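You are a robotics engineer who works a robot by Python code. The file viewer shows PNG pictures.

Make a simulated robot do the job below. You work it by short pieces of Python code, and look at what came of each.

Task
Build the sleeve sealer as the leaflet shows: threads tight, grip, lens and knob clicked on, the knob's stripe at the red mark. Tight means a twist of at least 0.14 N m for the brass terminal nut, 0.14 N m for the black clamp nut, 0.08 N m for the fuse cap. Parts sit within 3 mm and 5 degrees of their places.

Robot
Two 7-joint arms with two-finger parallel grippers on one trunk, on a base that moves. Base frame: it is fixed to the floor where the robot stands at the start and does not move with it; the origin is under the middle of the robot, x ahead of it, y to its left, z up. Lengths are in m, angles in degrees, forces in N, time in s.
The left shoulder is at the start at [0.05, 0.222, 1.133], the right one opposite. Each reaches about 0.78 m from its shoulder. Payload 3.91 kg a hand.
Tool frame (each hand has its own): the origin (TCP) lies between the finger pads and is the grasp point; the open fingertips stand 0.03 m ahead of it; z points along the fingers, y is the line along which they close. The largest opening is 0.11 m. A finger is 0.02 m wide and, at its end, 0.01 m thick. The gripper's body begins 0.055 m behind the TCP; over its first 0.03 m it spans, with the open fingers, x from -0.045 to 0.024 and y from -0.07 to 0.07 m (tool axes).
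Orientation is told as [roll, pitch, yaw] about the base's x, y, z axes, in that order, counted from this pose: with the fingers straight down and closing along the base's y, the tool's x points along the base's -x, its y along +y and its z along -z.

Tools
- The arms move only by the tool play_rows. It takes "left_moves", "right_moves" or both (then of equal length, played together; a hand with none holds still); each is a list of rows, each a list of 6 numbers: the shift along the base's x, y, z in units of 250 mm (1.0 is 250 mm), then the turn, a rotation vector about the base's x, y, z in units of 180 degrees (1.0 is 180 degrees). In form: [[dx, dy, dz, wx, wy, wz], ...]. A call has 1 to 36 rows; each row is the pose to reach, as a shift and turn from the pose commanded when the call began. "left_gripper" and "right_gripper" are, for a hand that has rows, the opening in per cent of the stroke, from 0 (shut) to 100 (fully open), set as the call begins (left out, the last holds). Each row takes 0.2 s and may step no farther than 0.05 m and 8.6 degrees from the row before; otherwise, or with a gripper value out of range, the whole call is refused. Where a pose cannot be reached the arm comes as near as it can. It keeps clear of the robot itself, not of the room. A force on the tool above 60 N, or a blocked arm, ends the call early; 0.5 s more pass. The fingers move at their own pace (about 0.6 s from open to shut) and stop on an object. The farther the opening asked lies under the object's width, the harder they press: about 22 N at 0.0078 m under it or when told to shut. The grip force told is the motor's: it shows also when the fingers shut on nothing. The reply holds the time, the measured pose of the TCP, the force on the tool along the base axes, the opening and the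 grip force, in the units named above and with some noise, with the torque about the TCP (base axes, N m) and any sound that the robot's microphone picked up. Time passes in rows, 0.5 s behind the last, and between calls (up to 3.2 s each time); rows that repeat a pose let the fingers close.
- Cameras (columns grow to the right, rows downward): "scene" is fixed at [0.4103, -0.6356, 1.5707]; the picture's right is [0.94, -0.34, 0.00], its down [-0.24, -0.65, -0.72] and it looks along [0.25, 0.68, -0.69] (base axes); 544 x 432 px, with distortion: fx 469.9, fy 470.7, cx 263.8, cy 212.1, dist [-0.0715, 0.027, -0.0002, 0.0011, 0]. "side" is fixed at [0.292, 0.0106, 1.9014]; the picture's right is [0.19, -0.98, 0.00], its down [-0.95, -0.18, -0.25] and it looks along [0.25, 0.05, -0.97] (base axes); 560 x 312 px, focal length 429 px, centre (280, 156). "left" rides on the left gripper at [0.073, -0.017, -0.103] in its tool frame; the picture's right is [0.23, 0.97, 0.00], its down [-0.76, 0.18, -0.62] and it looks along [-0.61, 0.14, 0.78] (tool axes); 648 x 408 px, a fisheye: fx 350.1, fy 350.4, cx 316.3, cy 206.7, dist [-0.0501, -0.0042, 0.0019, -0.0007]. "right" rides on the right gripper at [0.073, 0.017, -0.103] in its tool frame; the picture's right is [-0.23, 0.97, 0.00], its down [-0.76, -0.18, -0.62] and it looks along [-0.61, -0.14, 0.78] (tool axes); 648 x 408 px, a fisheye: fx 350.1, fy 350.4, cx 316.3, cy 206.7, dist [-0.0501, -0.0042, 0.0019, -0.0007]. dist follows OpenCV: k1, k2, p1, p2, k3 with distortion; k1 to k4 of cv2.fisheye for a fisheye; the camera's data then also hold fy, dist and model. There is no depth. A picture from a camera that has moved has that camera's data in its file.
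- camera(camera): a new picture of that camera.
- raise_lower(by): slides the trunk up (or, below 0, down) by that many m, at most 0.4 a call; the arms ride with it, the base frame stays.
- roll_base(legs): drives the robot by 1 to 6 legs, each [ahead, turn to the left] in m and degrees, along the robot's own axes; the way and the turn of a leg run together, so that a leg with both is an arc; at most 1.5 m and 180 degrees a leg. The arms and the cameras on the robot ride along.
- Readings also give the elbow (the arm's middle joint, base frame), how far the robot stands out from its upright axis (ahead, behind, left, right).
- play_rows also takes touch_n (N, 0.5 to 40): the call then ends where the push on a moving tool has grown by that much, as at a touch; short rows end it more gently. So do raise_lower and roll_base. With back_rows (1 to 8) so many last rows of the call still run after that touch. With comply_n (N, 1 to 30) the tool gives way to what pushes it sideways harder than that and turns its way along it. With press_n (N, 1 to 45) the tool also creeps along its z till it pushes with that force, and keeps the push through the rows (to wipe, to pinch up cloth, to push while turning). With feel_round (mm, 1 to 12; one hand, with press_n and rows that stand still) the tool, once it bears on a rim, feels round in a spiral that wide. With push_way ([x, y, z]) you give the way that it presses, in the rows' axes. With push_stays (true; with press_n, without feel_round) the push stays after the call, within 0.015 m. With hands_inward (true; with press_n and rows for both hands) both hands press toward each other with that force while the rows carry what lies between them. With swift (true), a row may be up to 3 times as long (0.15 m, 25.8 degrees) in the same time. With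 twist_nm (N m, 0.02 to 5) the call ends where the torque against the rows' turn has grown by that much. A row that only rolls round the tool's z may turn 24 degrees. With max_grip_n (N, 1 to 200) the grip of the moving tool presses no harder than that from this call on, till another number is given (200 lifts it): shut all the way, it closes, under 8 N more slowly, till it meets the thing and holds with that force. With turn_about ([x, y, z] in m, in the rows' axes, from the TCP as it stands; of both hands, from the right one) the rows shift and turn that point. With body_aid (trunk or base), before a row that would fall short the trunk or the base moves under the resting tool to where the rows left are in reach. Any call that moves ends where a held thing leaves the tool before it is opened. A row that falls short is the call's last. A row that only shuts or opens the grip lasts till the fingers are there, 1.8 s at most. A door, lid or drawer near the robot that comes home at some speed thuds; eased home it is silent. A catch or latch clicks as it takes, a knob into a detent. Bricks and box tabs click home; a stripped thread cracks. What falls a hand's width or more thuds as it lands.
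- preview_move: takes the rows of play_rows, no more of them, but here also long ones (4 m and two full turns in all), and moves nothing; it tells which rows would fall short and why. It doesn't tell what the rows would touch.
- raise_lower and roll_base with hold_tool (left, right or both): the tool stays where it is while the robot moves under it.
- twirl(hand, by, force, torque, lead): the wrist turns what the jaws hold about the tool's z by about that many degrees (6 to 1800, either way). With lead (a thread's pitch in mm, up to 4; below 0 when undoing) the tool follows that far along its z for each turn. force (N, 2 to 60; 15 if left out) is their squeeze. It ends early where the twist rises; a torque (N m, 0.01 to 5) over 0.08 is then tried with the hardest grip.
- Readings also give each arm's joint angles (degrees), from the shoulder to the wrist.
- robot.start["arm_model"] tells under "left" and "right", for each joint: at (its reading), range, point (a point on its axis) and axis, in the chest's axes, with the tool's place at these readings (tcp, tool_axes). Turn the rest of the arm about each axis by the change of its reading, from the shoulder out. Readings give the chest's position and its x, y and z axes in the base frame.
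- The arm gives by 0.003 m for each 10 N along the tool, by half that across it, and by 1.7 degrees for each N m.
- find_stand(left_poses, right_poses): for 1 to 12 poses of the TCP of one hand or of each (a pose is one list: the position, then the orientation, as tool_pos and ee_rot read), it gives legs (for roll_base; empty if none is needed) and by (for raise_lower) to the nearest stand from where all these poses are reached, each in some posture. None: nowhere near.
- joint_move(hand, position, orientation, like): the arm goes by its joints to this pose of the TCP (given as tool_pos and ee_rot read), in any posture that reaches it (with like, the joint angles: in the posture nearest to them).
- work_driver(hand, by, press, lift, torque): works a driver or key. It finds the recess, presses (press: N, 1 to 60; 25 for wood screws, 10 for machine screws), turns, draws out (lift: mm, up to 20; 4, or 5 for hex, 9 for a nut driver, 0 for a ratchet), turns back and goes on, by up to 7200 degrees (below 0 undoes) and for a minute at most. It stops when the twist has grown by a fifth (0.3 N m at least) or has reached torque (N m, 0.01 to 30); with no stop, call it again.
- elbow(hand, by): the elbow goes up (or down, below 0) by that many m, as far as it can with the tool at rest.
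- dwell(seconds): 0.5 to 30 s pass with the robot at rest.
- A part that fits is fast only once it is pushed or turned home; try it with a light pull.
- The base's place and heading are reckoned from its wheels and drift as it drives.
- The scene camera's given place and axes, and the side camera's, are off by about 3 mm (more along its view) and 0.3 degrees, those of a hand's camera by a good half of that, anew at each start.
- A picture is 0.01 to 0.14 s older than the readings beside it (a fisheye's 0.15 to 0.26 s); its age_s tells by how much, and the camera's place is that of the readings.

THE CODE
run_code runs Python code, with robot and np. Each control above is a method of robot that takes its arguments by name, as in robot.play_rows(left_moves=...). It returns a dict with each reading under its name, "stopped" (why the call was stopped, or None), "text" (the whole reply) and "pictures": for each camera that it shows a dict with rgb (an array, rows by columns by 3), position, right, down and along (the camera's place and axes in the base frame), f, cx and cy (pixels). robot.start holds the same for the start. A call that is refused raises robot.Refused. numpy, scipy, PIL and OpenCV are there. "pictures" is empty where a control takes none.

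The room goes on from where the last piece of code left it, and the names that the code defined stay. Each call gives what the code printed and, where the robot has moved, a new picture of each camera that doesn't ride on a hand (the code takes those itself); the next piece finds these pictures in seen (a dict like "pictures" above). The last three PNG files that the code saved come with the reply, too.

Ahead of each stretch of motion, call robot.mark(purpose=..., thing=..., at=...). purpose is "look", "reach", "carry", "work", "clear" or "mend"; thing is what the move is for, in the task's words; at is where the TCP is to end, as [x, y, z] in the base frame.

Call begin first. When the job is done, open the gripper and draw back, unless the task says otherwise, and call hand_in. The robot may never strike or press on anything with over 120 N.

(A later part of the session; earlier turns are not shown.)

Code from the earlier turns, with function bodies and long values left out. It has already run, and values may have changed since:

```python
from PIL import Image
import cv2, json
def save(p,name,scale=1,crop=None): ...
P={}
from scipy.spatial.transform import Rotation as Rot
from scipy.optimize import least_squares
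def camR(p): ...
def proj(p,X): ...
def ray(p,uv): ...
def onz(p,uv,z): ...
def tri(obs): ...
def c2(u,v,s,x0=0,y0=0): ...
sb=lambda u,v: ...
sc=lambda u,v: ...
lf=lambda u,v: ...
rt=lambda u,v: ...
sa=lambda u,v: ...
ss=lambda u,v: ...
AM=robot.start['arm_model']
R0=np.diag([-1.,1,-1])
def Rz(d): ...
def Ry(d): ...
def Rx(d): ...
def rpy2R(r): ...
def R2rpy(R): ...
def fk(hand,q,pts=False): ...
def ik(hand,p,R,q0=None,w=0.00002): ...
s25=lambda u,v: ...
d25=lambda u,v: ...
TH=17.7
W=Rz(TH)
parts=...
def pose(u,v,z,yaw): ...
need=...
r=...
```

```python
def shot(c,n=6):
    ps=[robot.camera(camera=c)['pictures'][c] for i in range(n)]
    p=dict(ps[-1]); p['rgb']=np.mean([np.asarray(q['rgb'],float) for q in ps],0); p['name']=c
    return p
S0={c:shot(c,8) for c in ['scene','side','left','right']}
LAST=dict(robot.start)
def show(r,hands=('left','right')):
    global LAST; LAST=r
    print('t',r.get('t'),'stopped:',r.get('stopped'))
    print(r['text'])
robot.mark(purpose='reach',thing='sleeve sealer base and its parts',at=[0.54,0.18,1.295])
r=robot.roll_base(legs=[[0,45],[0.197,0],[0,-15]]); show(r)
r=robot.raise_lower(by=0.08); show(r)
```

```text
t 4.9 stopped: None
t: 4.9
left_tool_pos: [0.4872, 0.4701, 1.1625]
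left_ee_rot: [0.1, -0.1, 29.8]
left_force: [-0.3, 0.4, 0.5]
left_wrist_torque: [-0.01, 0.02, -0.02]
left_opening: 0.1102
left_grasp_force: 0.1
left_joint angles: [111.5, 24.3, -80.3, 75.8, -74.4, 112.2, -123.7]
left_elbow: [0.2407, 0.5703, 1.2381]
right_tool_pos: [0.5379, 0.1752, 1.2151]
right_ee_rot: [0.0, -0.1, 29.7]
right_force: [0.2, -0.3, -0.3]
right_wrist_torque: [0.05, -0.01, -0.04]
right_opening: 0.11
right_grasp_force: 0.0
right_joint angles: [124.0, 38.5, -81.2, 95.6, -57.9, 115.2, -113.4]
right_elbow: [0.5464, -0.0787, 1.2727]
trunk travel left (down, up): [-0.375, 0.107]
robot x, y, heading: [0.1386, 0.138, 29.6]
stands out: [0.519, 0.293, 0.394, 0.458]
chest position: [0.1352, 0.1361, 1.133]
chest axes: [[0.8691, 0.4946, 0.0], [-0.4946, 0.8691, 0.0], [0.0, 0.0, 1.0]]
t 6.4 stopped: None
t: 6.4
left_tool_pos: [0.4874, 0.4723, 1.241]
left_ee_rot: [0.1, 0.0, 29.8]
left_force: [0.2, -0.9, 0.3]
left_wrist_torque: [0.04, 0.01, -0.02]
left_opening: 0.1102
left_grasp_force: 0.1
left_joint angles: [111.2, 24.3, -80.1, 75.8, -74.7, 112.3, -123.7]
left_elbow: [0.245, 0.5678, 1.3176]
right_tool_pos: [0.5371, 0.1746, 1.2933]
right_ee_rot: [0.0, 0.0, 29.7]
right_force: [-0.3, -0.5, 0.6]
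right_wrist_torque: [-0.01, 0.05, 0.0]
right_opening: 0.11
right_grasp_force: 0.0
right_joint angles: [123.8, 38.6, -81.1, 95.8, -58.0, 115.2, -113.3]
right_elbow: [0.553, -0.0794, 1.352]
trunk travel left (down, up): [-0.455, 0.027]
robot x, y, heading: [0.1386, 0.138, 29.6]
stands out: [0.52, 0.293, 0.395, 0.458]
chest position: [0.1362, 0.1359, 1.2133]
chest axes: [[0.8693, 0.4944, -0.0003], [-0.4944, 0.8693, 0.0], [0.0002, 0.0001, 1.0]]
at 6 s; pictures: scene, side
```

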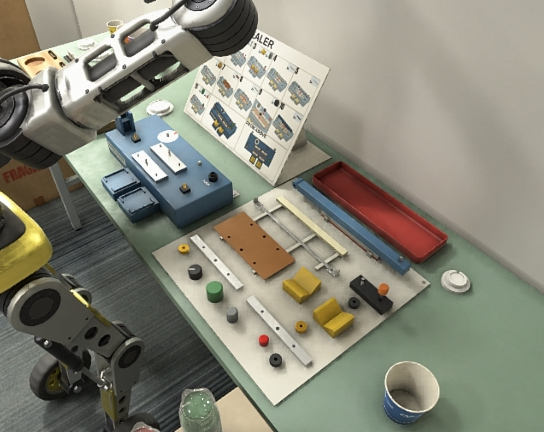

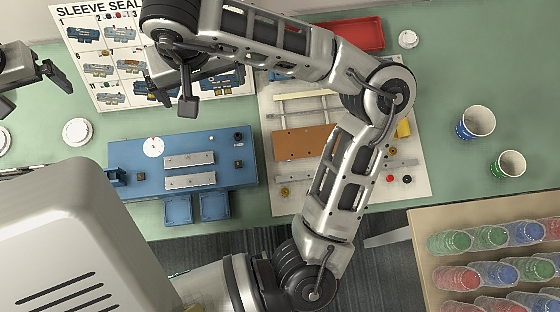

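```python
S1={c:shot(c,8) for c in ['scene','side','left','right']}
for c in ('left','right'): print({k:v for k,v in S1[c].items() if k in('position','right','down','along')})
save(S1['right'],'r.png',2); save(S1['side'],'a.png',7,(95,110,275,240)); save(S1['scene'],'b.png',8,(90,100,250,240))
```

```text
{'position': array([0.4336, 0.4223, 1.3444]), 'right': array([-0.6805,  0.7328,  0.0005]), 'down': array([0.5746, 0.5332, 0.6209]), 'along': array([ 0.4547,  0.4228, -0.7838])}
{'position': array([0.4659, 0.1542, 1.3963]), 'right': array([-0.2834,  0.959 ,  0.001 ]), 'down': array([0.7507, 0.2211, 0.6224]), 'along': array([ 0.5967,  0.1772, -0.7827])}
at 6 s; pictures: r.png, a.png, b.png
```

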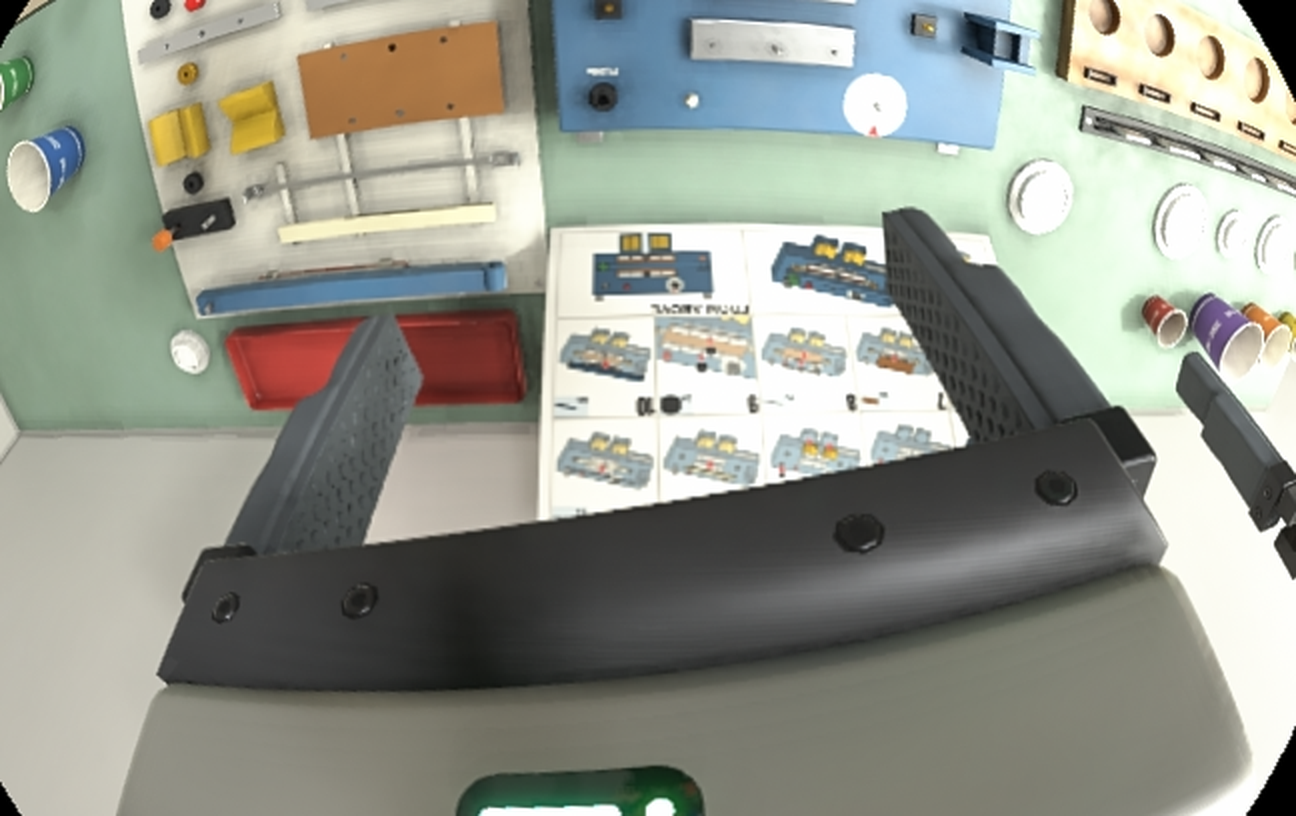

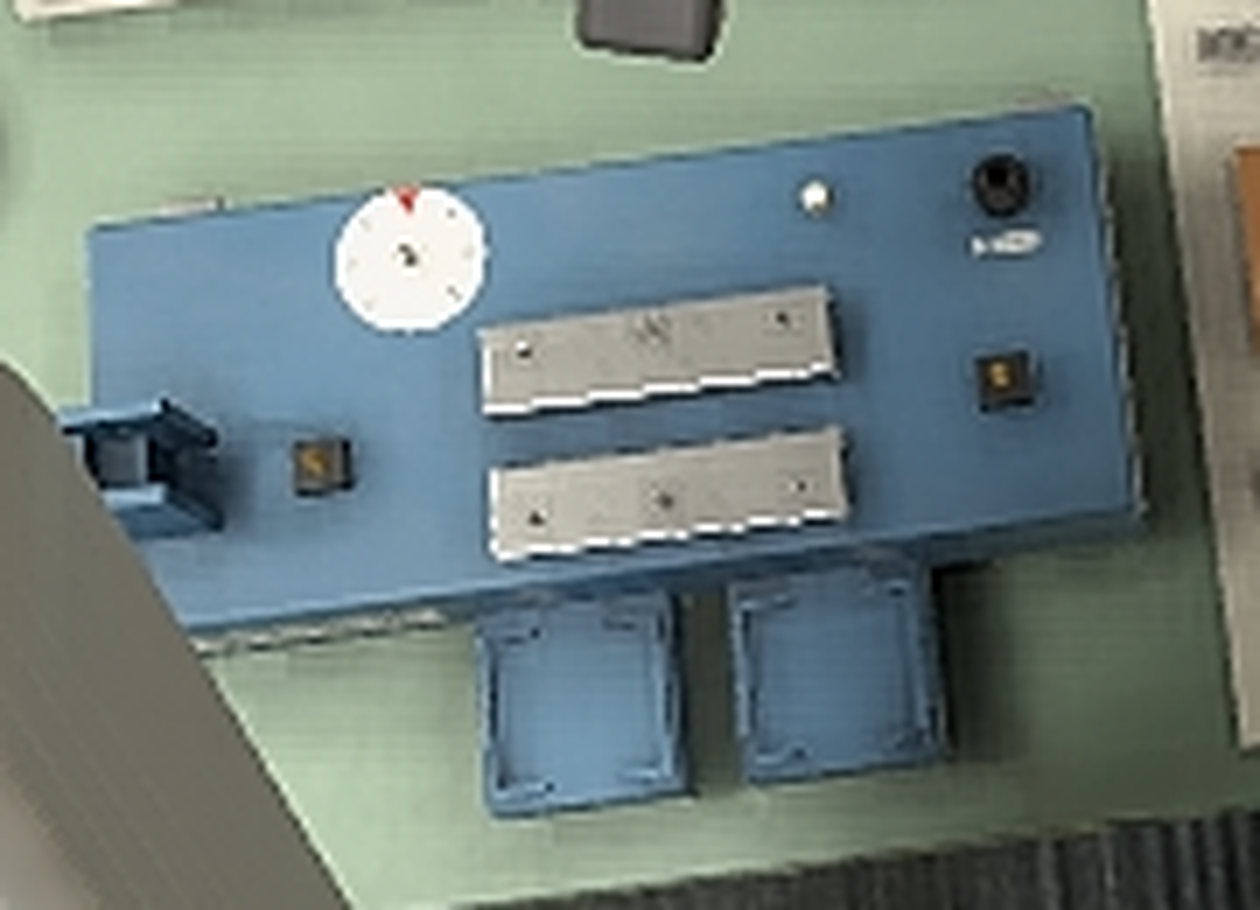

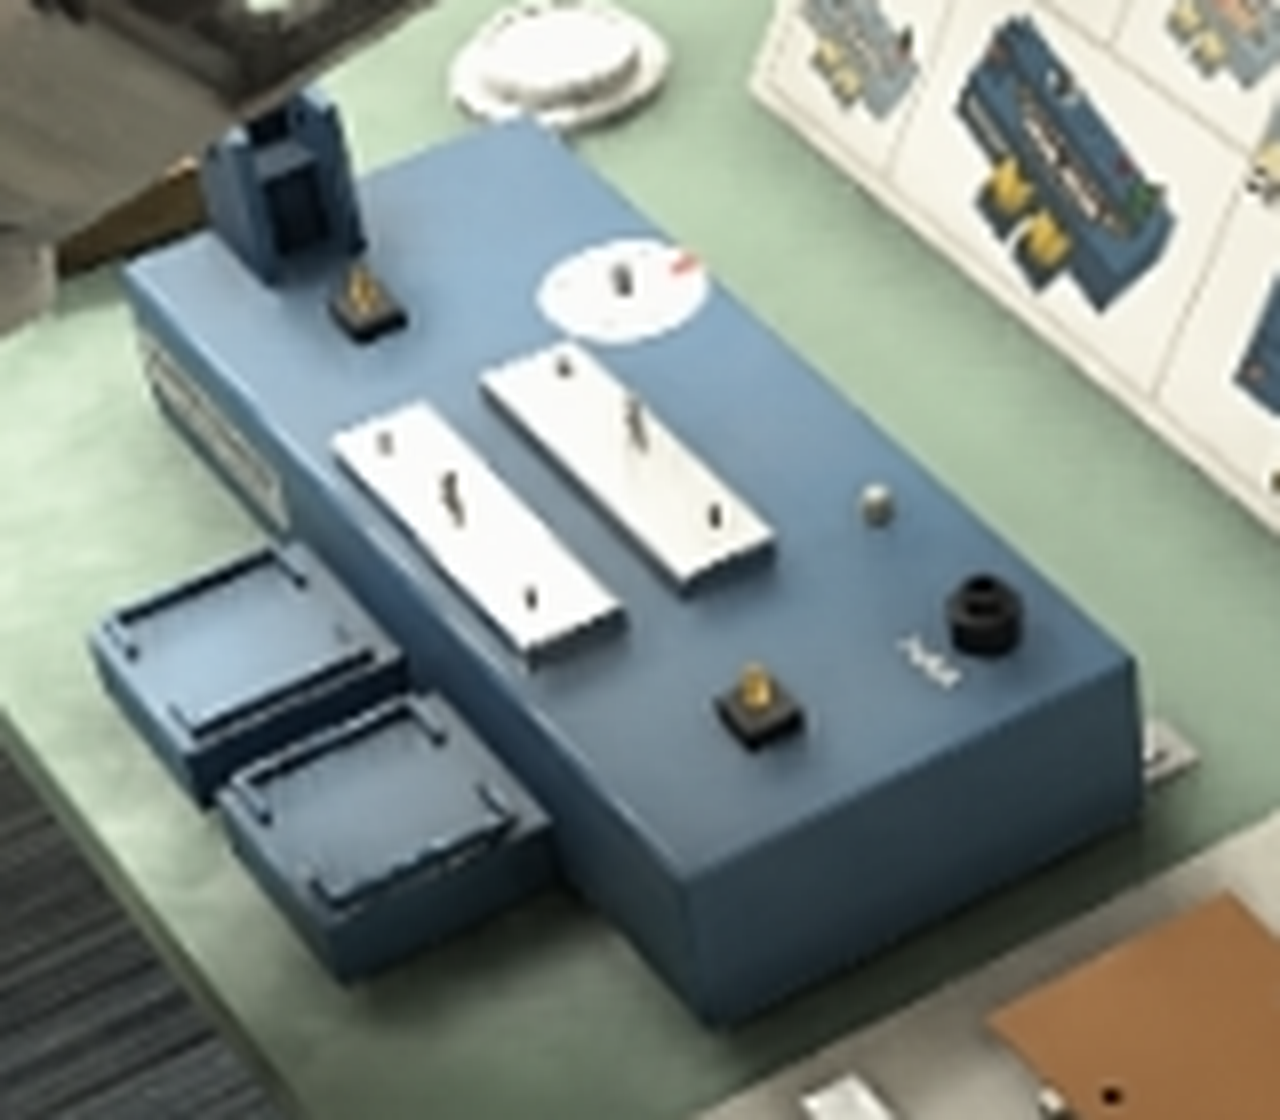

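```python
from scipy.spatial.transform import Slerp
from scipy.interpolate import PchipInterpolator
def toW(p):
    q=dict(p)
    for k in('position','right','down','along'): q[k]=W.T@np.asarray(p[k],float)
    return q
def wshot(c,n=6): return toW(shot(c,n))
def meas(h,r=None):
    r=r or LAST; return W.T@np.array(r[h+'_tool_pos']), W.T@rpy2R(r[h+'_ee_rot'])
def Rt(yaw,pitch=0,roll=0): return Rz(yaw)@Ry(-pitch)@Rx(roll)@R0   # pitch>0: fingers lean forward
CMD={h:meas(h) for h in('left','right')}
def path(p0,R0_,wps,step=0.04,astep=7.5,n=None,ease=True,smooth=True):
    Ps=[np.array(p0,float)]+[np.array(w[0],float) for w in wps]; Rs=[R0_]
    for w in wps: Rs.append(Rs[-1] if w[1] is None else w[1])
    d=[max(np.linalg.norm(Ps[i+1]-Ps[i])/step,np.degrees(Rot.from_matrix(Rs[i+1]@Rs[i].T).magnitude())/astep,1e-3) for i in range(len(wps))]
    s=np.r_[0,np.cumsum(d)]; sl=Slerp(s,Rot.from_matrix(np.array(Rs)))
    fp=PchipInterpolator(s,np.array(Ps)) if (smooth and len(wps)>1) else (lambda t:np.stack([np.interp(t,s,np.array(Ps)[:,k]) for k in range(3)],-1))
    N=n or max(1,int(np.ceil(s[-1]))+(2 if ease and s[-1]>1.5 else 0))
    while True:
        wv=np.ones(N)
        if ease and N>=4: wv[0]=.55; wv[-1]=.35; wv[-2]=.75
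        t=np.clip(np.cumsum(wv)/wv.sum()*s[-1],0,s[-1]); pp=fp(t); RR=sl(t).as_matrix()
        pa=np.vstack([p0,pp]); Ra=np.concatenate([[R0_],RR])
        if np.linalg.norm(np.diff(pa,axis=0),axis=1).max()<0.0495 and max(np.degrees(Rot.from_matrix(Ra[i+1]@Ra[i].T).magnitude()) for i in range(N))<8.5: break
        N+=1
    return list(zip(pp,RR))
def rows_of(h,pl):
    p0,Q0=CMD[h]
    return [[float(x) for x in np.r_[W@(p-p0)/.25, W@Rot.from_matrix(Q@Q0.T).as_rotvec()/np.pi]] for p,Q in pl]
def brief(r,hs=('right',)):
    print('t',r.get('t'),'stopped:',r.get('stopped'))
    for h in hs:
        p,Q=meas(h,r); e=np.degrees(Rot.from_matrix(Q@CMD[h][1].T).as_rotvec())
        print(h,'pos',p,'d_cmd mm',np.round((p-CMD[h][0])*1e3,1),'drot',np.round(e,2),'F',np.round(W.T@np.array(r[h+'_force']),1),'T',np.round(W.T@np.array(r[h+'_wrist_torque']),2),'open',r[h+'_opening'],'grip',r[h+'_grasp_force'],'q',r[h+'_joint angles'])
    known=('t:','left_','right_','trunk','robot x','stands','chest')
    for l in r['text'].split('\n'):
        if not l.startswith(known) or 'mean' in l: print('  >>',l)
def play(pls,grip=None,hold=0,**kw):
    global LAST
    args={}; n=max(len(v) for v in pls.values())+hold
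    for h,pl in pls.items():
        pl=list(pl)+[pl[-1]]*(n-len(pl)); args[h+'_moves']=rows_of(h,pl)
        if grip and h in grip: args[h+'_gripper']=float(np.clip(grip[h]/0.11*100,0,100))
    r=robot.play_rows(**args,**kw); LAST=r
    for h,pl in pls.items():
        CMD[h]=meas(h,r) if (r['stopped'] or 'press_n' in kw or 'comply_n' in kw) else (np.array(pl[-1][0]),pl[-1][1])
    brief(r,tuple(pls)); return r
def go(h,wps,grip=None,hold=0,step=0.04,astep=7.5,n=None,ease=True,smooth=True,**kw):
    pl=path(*CMD[h],wps,step,astep,n,ease,smooth)
    return play({h:pl},None if grip is None else {h:grip},hold,**kw)
def prev(h,wps,**k):
    pl=path(*CMD[h],wps,**k); print(len(pl),'rows:',robot.preview_move(**{h+'_moves':rows_of(h,pl[:36])})['text'])
def mark(purpose,thing,p): robot.mark(purpose=purpose,thing=thing,at=[round(float(x),4) for x in W@np.array(p,float)])
CO={'right':np.array([0.073,0.017,-0.103]),'left':np.array([0.073,-0.017,-0.103])}
def campose(h,c,R): return (np.array(c)-R@CO[h],R)
print(CMD)
LA=campose('right',(0.63,0.14,1.05),Rt(0,22)@Rz(-13)); LB=campose('right',(0.64,0.14,1.08),Rt(0,38)@Rz(-13)); LC=campose('right',(0.67,0.14,1.13),Rt(0,48)@Rz(-13))
print(LA[0],LB[0],LC[0])
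prev('right',[LC,LB,LA])
LP=((0.46,0.45,1.15),Rt(-20)); prev('left',[LP])
```

```text
{'left': (array([0.6079, 0.3018, 1.241 ]), array([[-0.9778, -0.2096, -0.0004],
       [-0.2096,  0.9778,  0.0017],
       [-0.    ,  0.0017, -1.    ]])), 'right': (array([0.5648, 0.003 , 1.2933]), array([[-0.9781, -0.2079,  0.    ],
       [-0.2079,  0.9781,  0.    ],
       [ 0.    ,  0.    , -1.    ]]))}
[0.7381 0.1399 0.9826] [0.7625 0.1399 1.045 ] [0.7967 0.1399 1.1168]
18 rows: every row is in reach
8 rows: every row is in reach
at 6 s; pictures: scene, side
```

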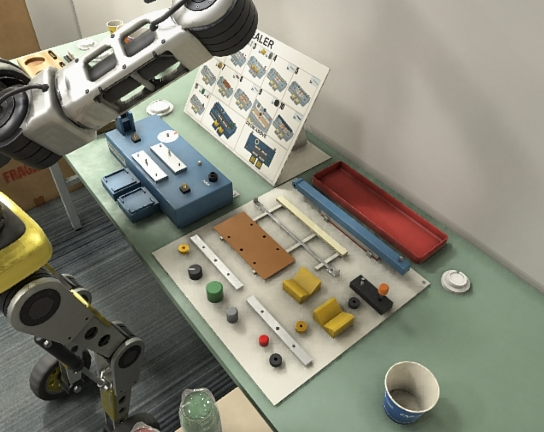

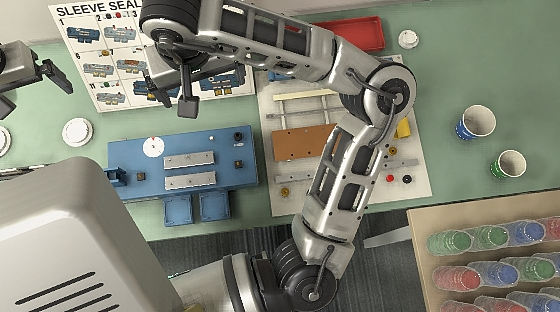

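```python
mark('look','leaflet',LC[0])
r=play({'right':path(*CMD['right'],[LC]),'left':path(*CMD['left'],[LP],n=9)})
V={}; V['LC']=wshot('right',6); RD={'LC':r}
# leaflet plane in the work frame
LBL=W.T@np.array([0.593,0.5544,0.832]); LBR=W.T@np.array([0.7228,0.1582,0.832]); LTL=W.T@np.array([0.7355,0.6004,1.0955])
def rectify(p,o,ex,ey,w,h,s,interp=cv2.INTER_CUBIC):
    a,b=np.meshgrid((np.arange(int(w*s))+.5)/s,(np.arange(int(h*s))+.5)/s)
    X=np.asarray(o)+a[...,None]*np.asarray(ex)+b[...,None]*np.asarray(ey)
    uv=proj(p,X.reshape(-1,3)).reshape(a.shape+(2,)).astype(np.float32)
    return np.clip(cv2.remap(np.asarray(p['rgb'],np.float32),uv[...,0],uv[...,1],interp),0,255).astype(np.uint8)
lex=(LBR-LBL)/np.linalg.norm(LBR-LBL); ley=LBL-LTL; ley-=lex*(ley@lex); ley/=np.linalg.norm(ley)
Image.fromarray(rectify(V['LC'],LTL,lex,ley,0.42,0.22,3800)).save('a.png'); save(V['LC'],'r.png',1.5)
```

```text
t 9.0 stopped: None
right pos [0.7985 0.14   1.118 ] d_cmd mm [1.8 0.1 1.2] drot [ 0.12  0.14 -0.07] F [0.9 0.3 0.6] T [-0.02  0.03  0.02] open 0.11 grip 0.2 q [107.1, 16.0, -109.1, 80.8, -120.1, 69.6, -106.6]
left pos [0.4597 0.45   1.1496] d_cmd mm [-0.3  0.  -0.4] drot [-0.41  0.04 -0.  ] F [-0.6 -0.3  0.2] T [-0.01 -0.04 -0.01] open 0.1102 grip 0.0 q [110.8, 69.6, -88.3, 117.1, -73.1, 105.1, -161.9]
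  >> left joints allow a turn about the tool's z of: [10.0, -340.0]
  >> right joints allow a turn about the tool's z of: [310.0, -70.0]
at 9 s; pictures: scene, side, a.png, r.png
```

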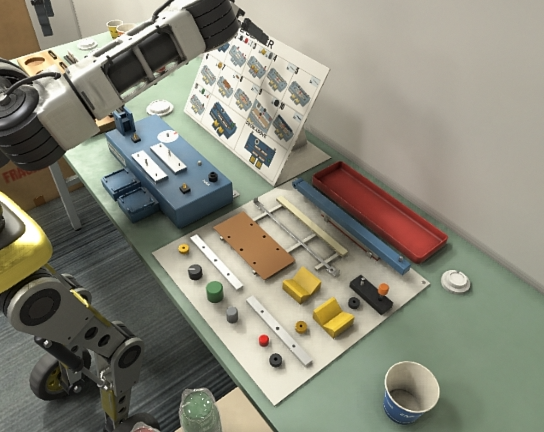

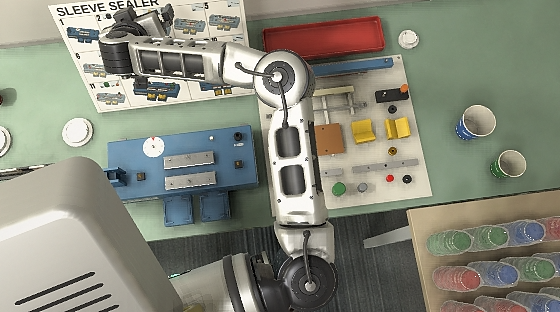

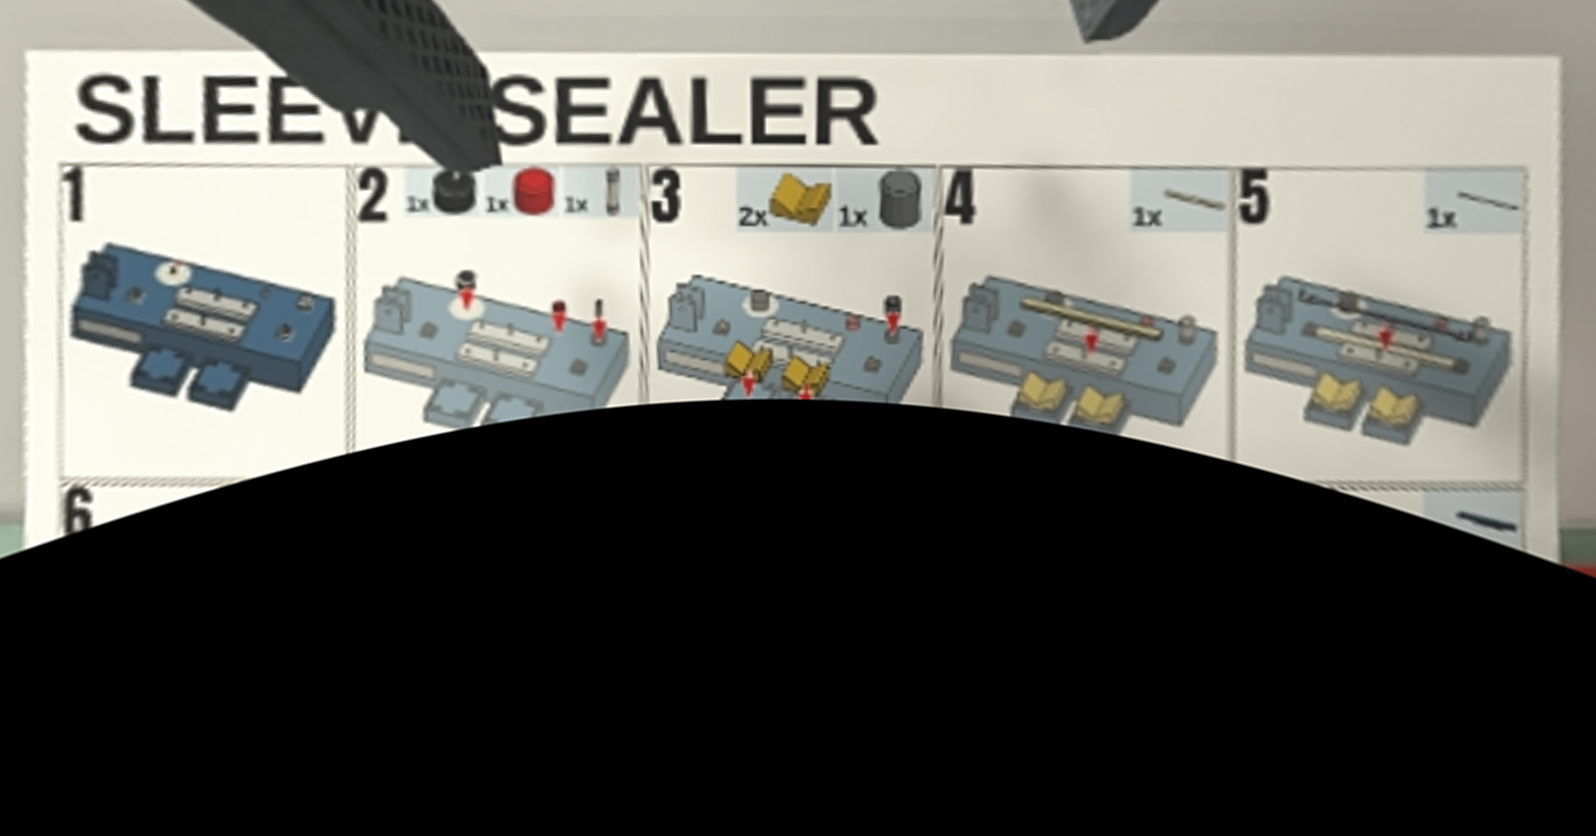

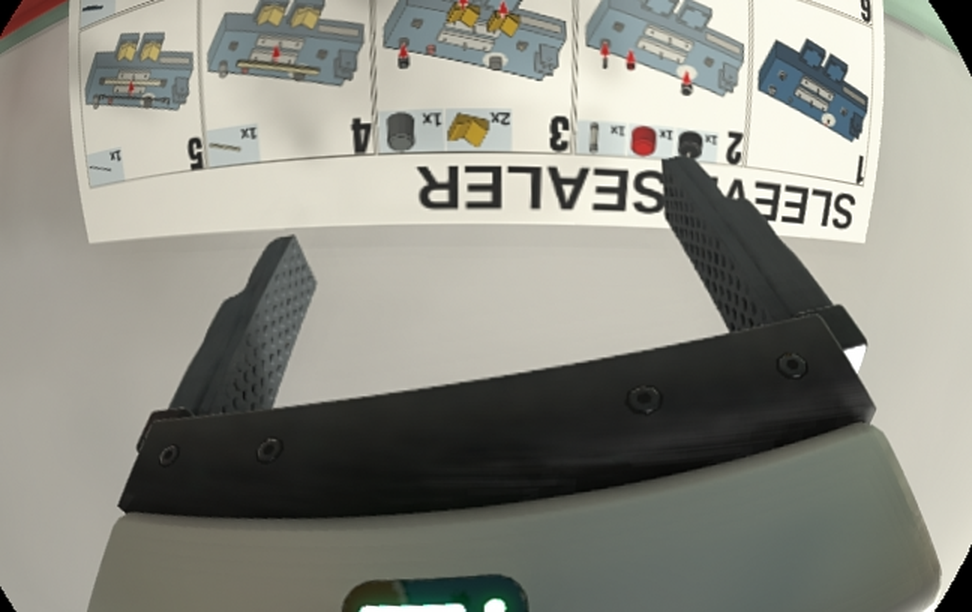

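```python
LB=campose('right',(0.64,0.14,1.08),Rt(0,35)@Rz(-13))
mark('look','leaflet',LB[0])
RD['LB']=go('right',[LB]); V['LB']=wshot('right',6)
mark('look','leaflet',LA[0])
RD['LA']=go('right',[LA]); V['LA']=wshot('right',6)
Image.fromarray(rectify(V['LB'],LTL+ley*0.10,lex,ley,0.42,0.13,4200)).save('a.png')
Image.fromarray(rectify(V['LA'],LTL+ley*0.12,lex,ley,0.42,0.2,4200)).save('b.png')
```

```text
t 10.5 stopped: None
right pos [0.7612 0.141  1.0406] d_cmd mm [0.7 1.2 2. ] drot [ 0.15 -0.08  0.04] F [0.4 0.4 0.3] T [0.01 0.05 0.  ] open 0.11 grip 0.1 q [100.7, 16.5, -108.9, 82.7, -113.7, 69.8, -107.0]
  >> right joints allow a turn about the tool's z of: [310.0, -70.0]
t 11.7 stopped: None
right pos [0.7374 0.1407 0.9844] d_cmd mm [-0.7  0.8  1.8] drot [ 0.08  0.03 -0.05] F [-0.8 -0.2  0.7] T [-0.    0.03  0.01] open 0.11 grip 0.1 q [94.6, 15.6, -107.4, 77.7, -104.4, 69.7, -113.7]
  >> right joints allow a turn about the tool's z of: [310.0, -60.0]
at 12 s; pictures: scene, side, a.png, b.png
```

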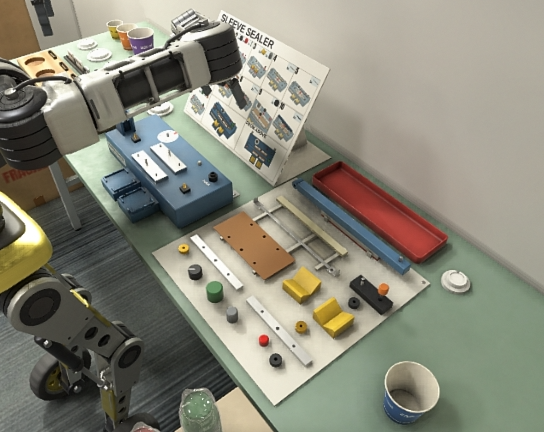

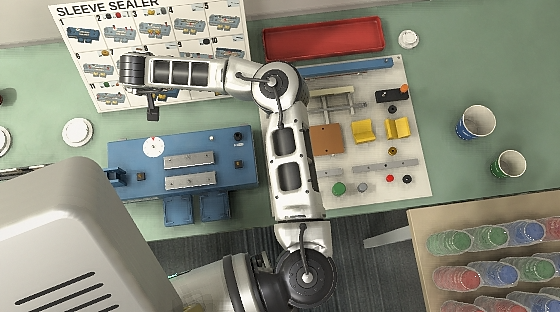

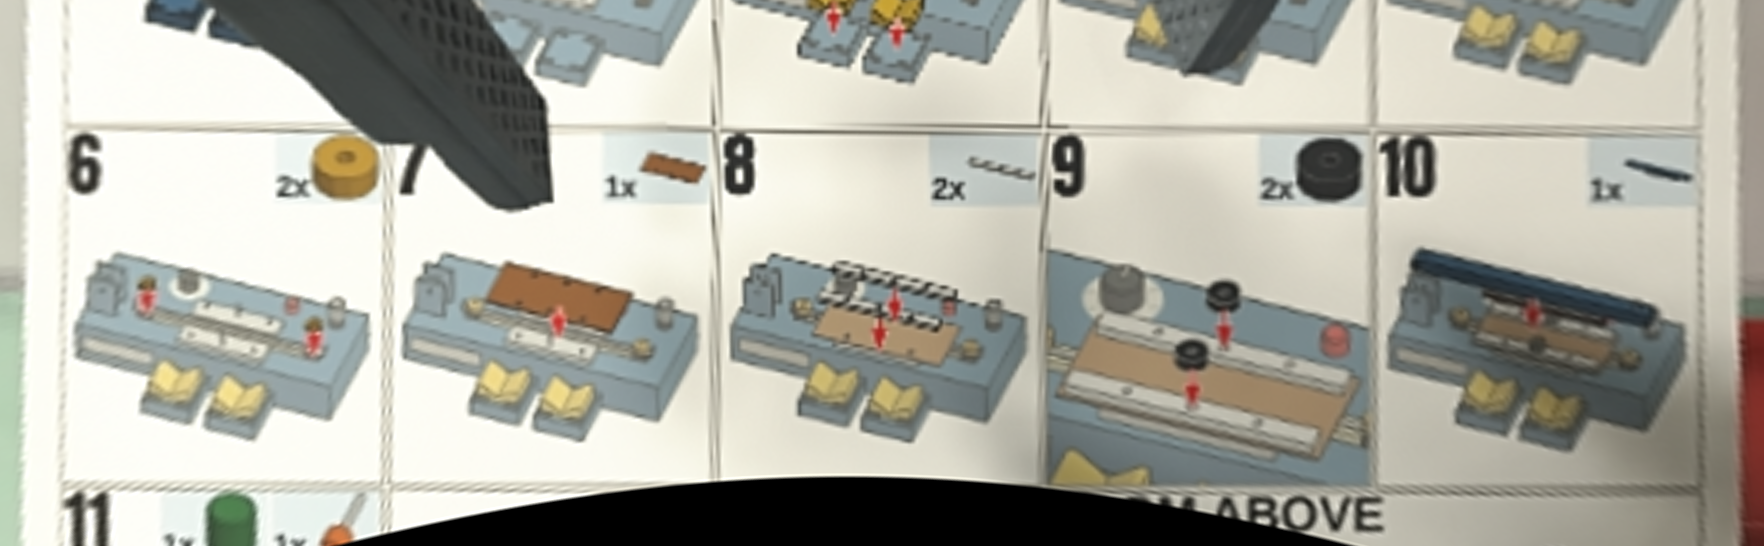

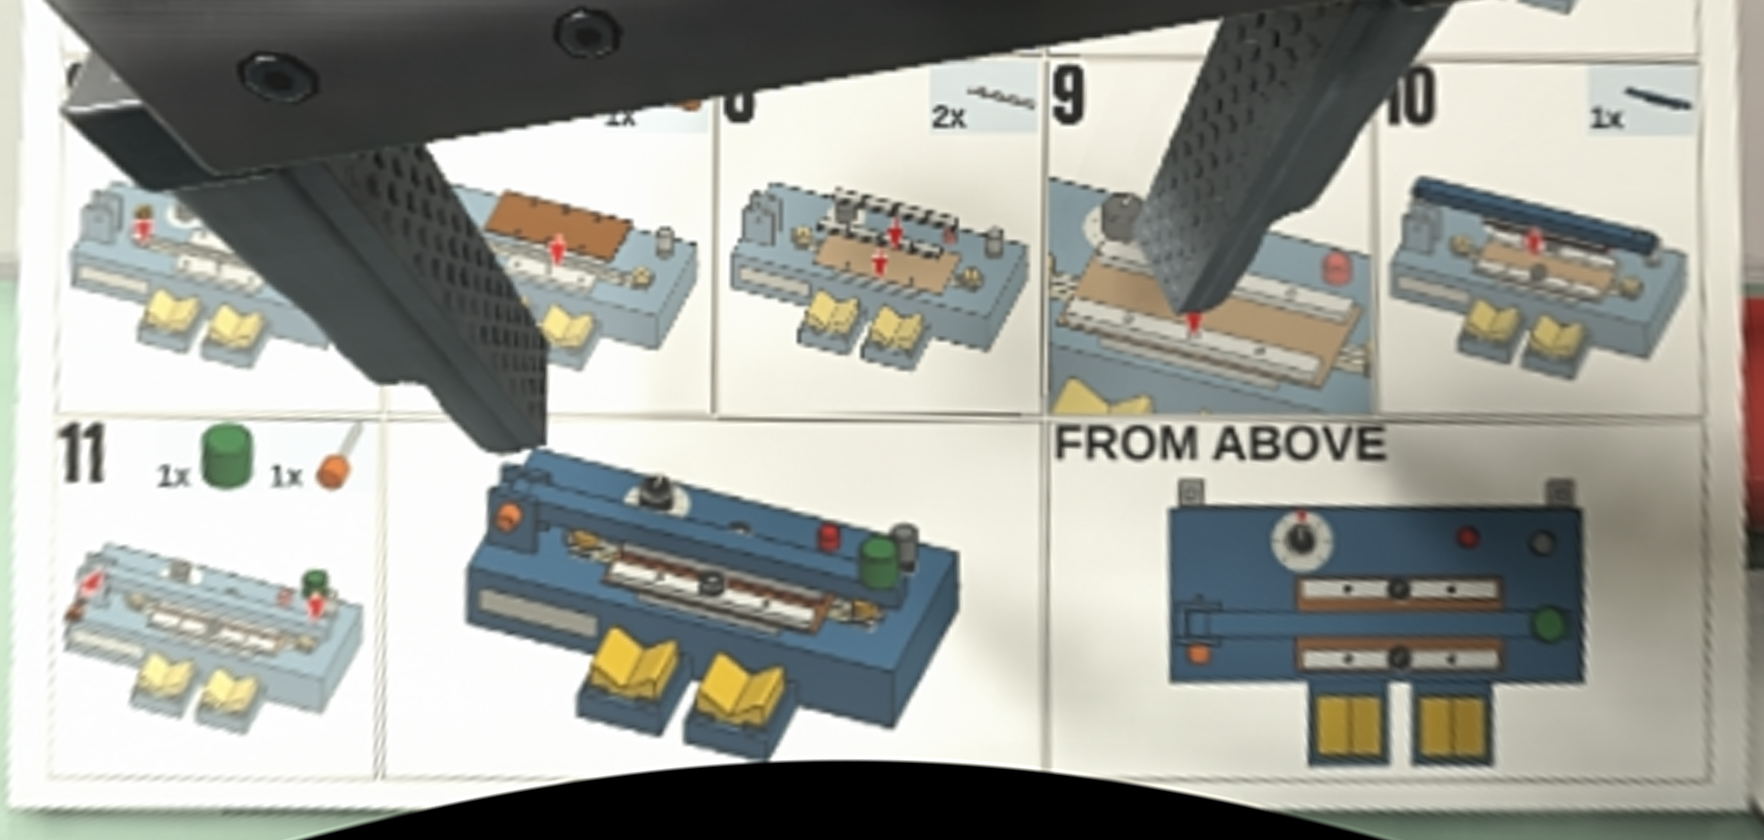

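```python
def lcrop(v,x,y,w,h,s): return rectify(V[v],LTL+lex*x+ley*y,lex,ley,w,h,s,cv2.INTER_LANCZOS4)
Image.fromarray(lcrop('LA',0.10,0.22,0.135,0.085,10000)).save('a.png')
Image.fromarray(lcrop('LA',0.27,0.228,0.115,0.08,11000)).save('b.png')
top=np.hstack([lcrop('LC',0.092,0.06,0.08,0.05,9000),lcrop('LC',0.323,0.06,0.08,0.05,9000)])
bot=np.hstack([lcrop('LB',0.326,0.153,0.08,0.05,9000),lcrop('LA',0.01,0.245,0.08,0.05,9000)])
Image.fromarray(np.vstack([top,bot])).save('c.png')
```

```text
at 12 s; pictures: a.png, b.png, c.png
```

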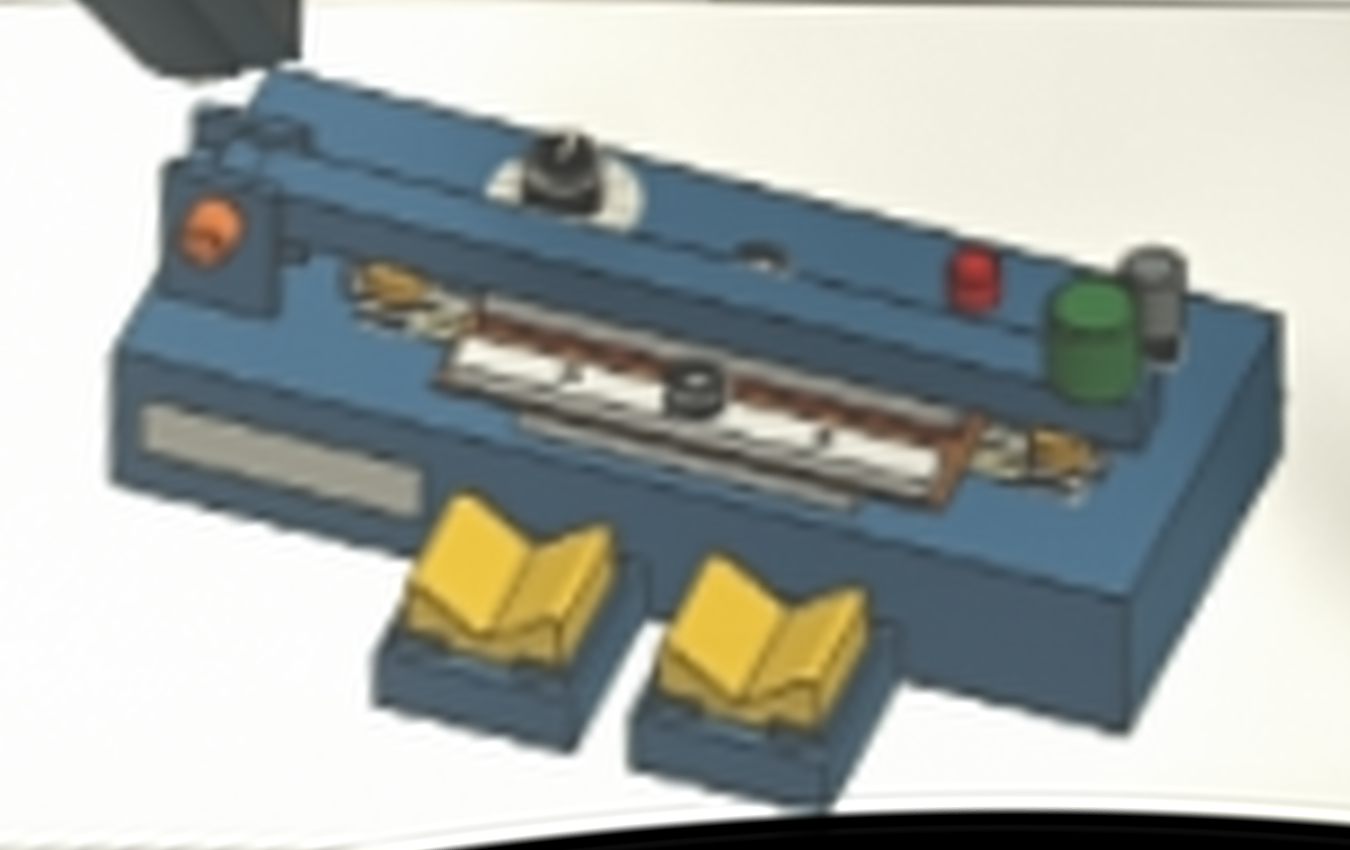

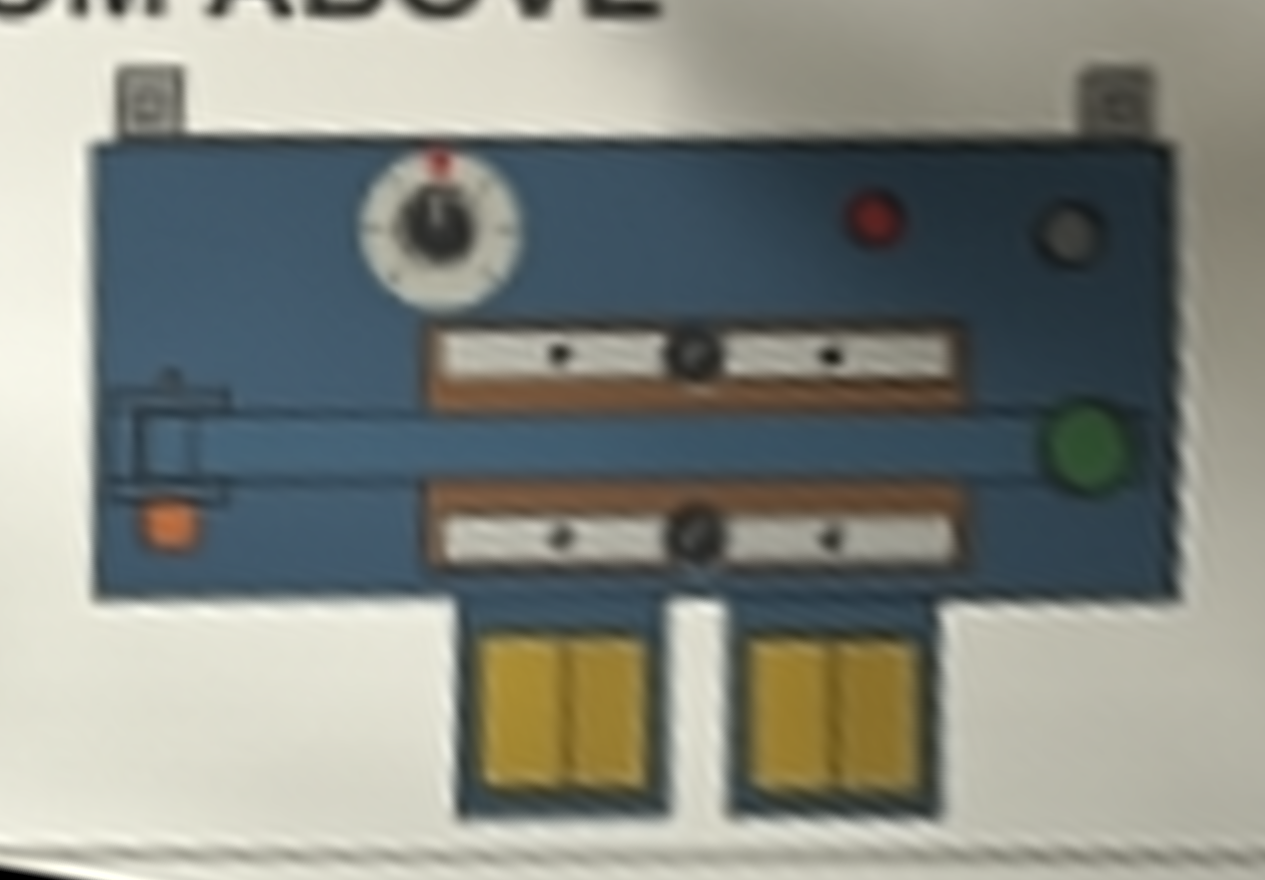

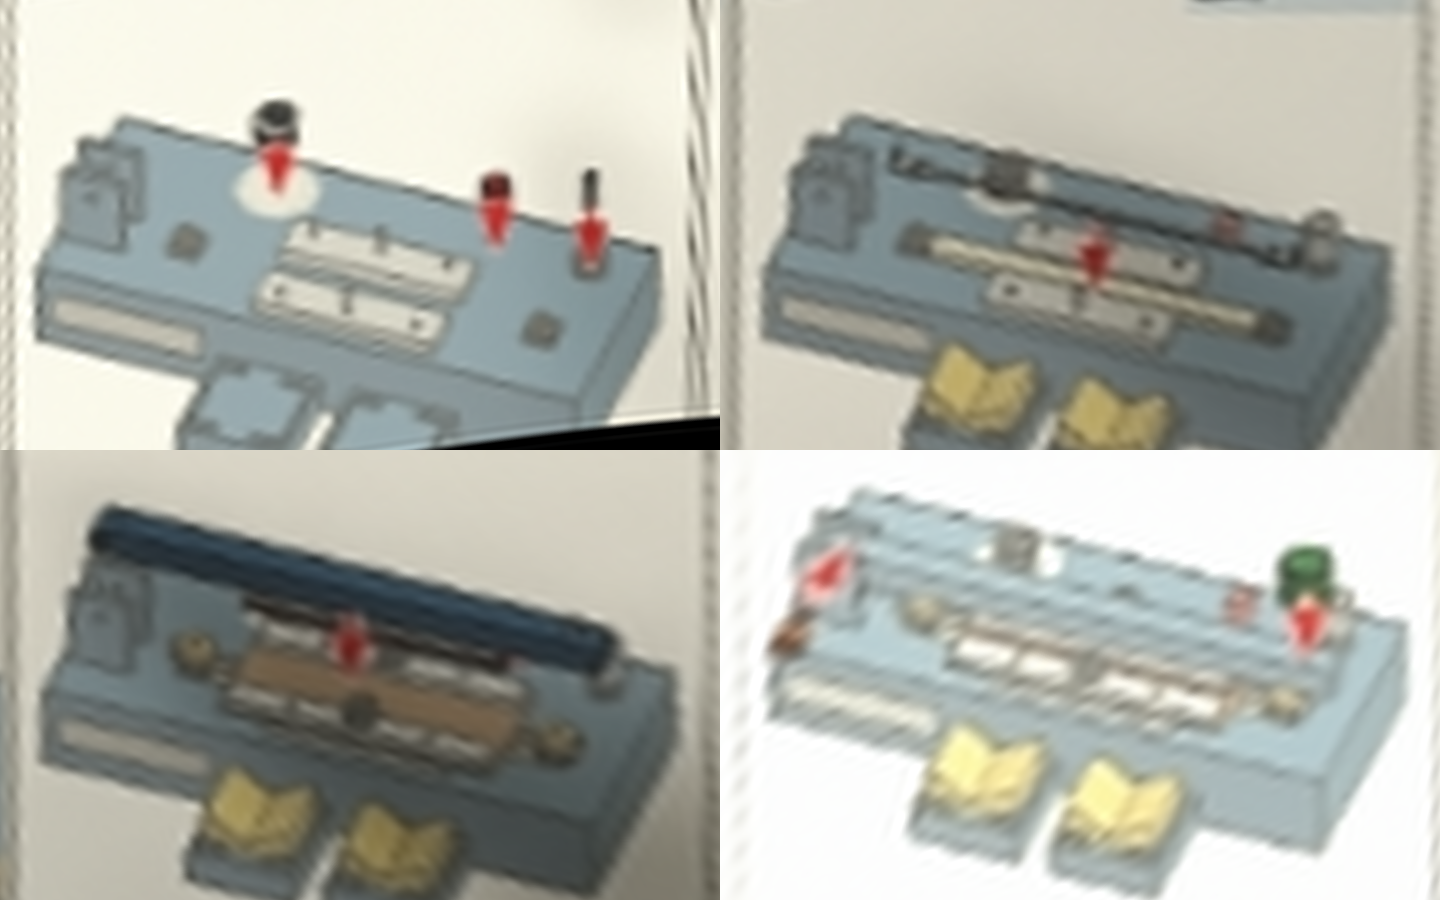

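```python
V['S1']=toW(S1['right']); V['S0']=toW(S0['right'])
def rel(v,p,Q): 
    C=camR(v).T
    return Q.T@(v['position']-p), Q.T@C
RC_nom=np.array([[-0.23,0.97,0],[-0.76,-0.18,-0.62],[-0.61,-0.14,0.78]]).T
cm={'LA':LA,'LB':LB,'LC':LC}
for k in ('LC','LB','LA'):
    a,B=rel(V[k],*meas('right',RD[k])); a2,B2=rel(V[k],*cm[k])
    print(k,'meas',a*1e3,np.degrees(Rot.from_matrix(B).as_rotvec()),' cmd',a2*1e3,np.degrees(Rot.from_matrix(B2).as_rotvec()))
a,B=rel(V['S0'],*meas('right',robot.start)); print(a*1e3,np.degrees(Rot.from_matrix(B).as_rotvec())); print(B)
a,B=rel(V['S1'],W.T@np.array([0.5371,0.1746,1.2933]),W.T@rpy2R([0,0,29.7])); print(a*1e3,np.degrees(Rot.from_matrix(B).as_rotvec()))
for i in range(3):
    p=robot.camera(camera='right')['pictures']['right']; print(repr(p['position'].tolist()),p['along'].tolist(),p['rgb'].dtype, np.std(p['rgb']-V['LA']['rgb']))
print(RD['LA']['text'])
```

```text
LC meas [  73.9561   17.8834 -103.6084] [-27.3442 -34.6957  98.658 ]  cmd [  71.625    17.5971 -103.3052] [-27.2374 -34.5998  98.8266]
LB meas [  73.7407   17.0091 -101.6685] [-27.2511 -34.6235  98.8318]  cmd [  71.9658   17.609  -102.7566] [-27.4325 -34.6152  98.9121]
LA meas [  72.49     16.6945 -101.8274] [-27.3827 -34.49    98.7311]  cmd [  72.2296   17.466  -103.8176] [-27.3968 -34.4516  98.8285]
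[  71.    17.9 -101.5] [-27.3919 -34.5647  98.8953]
[[-0.2297 -0.7611 -0.6066]
 [ 0.9733 -0.1799 -0.1428]
 [-0.0004 -0.6232  0.7821]]
[  71.9539   17.5566 -103.    ] [-27.3946 -34.4805  98.8828]
[0.5577, 0.3256, 1.051] [0.8294, 0.2635, -0.4927] uint8 4.126722723505988
[0.5577, 0.3256, 1.051] [0.8294, 0.2635, -0.4927] uint8 8.160305734591189
[0.5577, 0.3256, 1.051] [0.8294, 0.2635, -0.4927] uint8 1.0075157940712431
t: 11.7
left_tool_pos: [0.3012, 0.5685, 1.1497]
left_ee_rot: [-0.4, -0.1, -2.3]
left_force: [-0.1, 0.6, 0.6]
left_wrist_torque: [-0.01, -0.01, -0.01]
left_opening: 0.1102
left_grasp_force: 0.1
left_joint angles: [110.9, 69.5, -88.3, 117.1, -73.1, 105.1, -161.9]
left_elbow: [0.0332, 0.6473, 1.2592]
right_tool_pos: [0.6597, 0.3582, 0.9844]
right_ee_rot: [-5.1, -21.4, 31.6]
right_force: [-0.7, -0.4, 0.7]
right_wrist_torque: [-0.01, 0.03, 0.01]
right_opening: 0.11
right_grasp_force: 0.1
right_joint angles: [94.6, 15.6, -107.4, 77.7, -104.4, 69.7, -113.7]
right_elbow: [0.576, 0.0545, 1.2312]
right joints allow a turn about the tool's z of: [310.0, -60.0]
trunk travel left (down, up): [-0.455, 0.027]
robot x, y, heading: [0.1386, 0.138, 29.6]
stands out: [0.587, 0.293, 0.557, 0.353]
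chest position: [0.1362, 0.1347, 1.2143]
chest axes: [[0.8693, 0.4944, 0.0], [-0.4944, 0.8693, 0.0001], [0.0001, 0.0, 1.0]]
at 12 s; pictures: none, as the robot has not moved
```

```python
BM=Rot.from_rotvec(np.radians([-27.37,-34.53,98.85])).as_matrix(); OM=np.array([0.0726,0.0173,-0.1028])
def tcp_of(v):
    Q=camR(v).T@BM.T; return v['position']-Q@OM, Q
def fakecam(p,Q,base=None):
    v=dict(base or V['LA']); C=Q@BM; v['position']=np.array(p)+Q@OM; v['right'],v['down'],v['along']=C.T; return v
B1=campose('right',(0.43,0.09,1.10),Rt(0,10)@Rz(-13))
key=dict(termR=(0.5307,-0.0118,.9),termL=(0.5304,0.2195,.9),dial=(0.6014,0.186,.89),lamp=(0.6022,0.0443,.895),fuse=(0.599,-0.019,.9),studN=(.503,.104,.9),studF=(.561,.105,.9),hinge=(.53,.274,.93),seat=(.46,.1,.86))
fc=fakecam(*B1)
for k,x in key.items(): print(k,proj(fc,x)[0].round())
mark('reach','knob',(0.45,-0.18,0.865))
RD['B1']=go('right',[((0.64,0.125,1.01),Rt(0,16)@Rz(-13)),B1],hold=1); V['B1']=wshot('right',8)
print(tcp_of(V['B1'])[0]-B1[0])
save(V['B1'],'a.png',2.6,(0,0,648,280))
```

```text
termR [166.  84.]
termL [500.  87.]
dial [435. 152.]
lamp [257. 155.]
fuse [179. 159.]
studN [340.  35.]
studF [338. 113.]
hinge [574. 120.]
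seat [331. -40.]
t 14.0 stopped: None
right pos [0.52   0.0912 1.0122] d_cmd mm [-1.7  1.4  0.6] drot [-0.04  0.03  0.  ] F [ 0.  -0.9 -0.8] T [ 0.01  0.01 -0.01] open 0.11 grip 0.0 q [100.2, 28.0, -102.8, 124.9, -96.7, 81.6, -83.9]
  >> right joints allow a turn about the tool's z of: [260.0, -80.0]
[-0.0019  0.0015  0.0014]
at 14 s; pictures: scene, side, a.png
```

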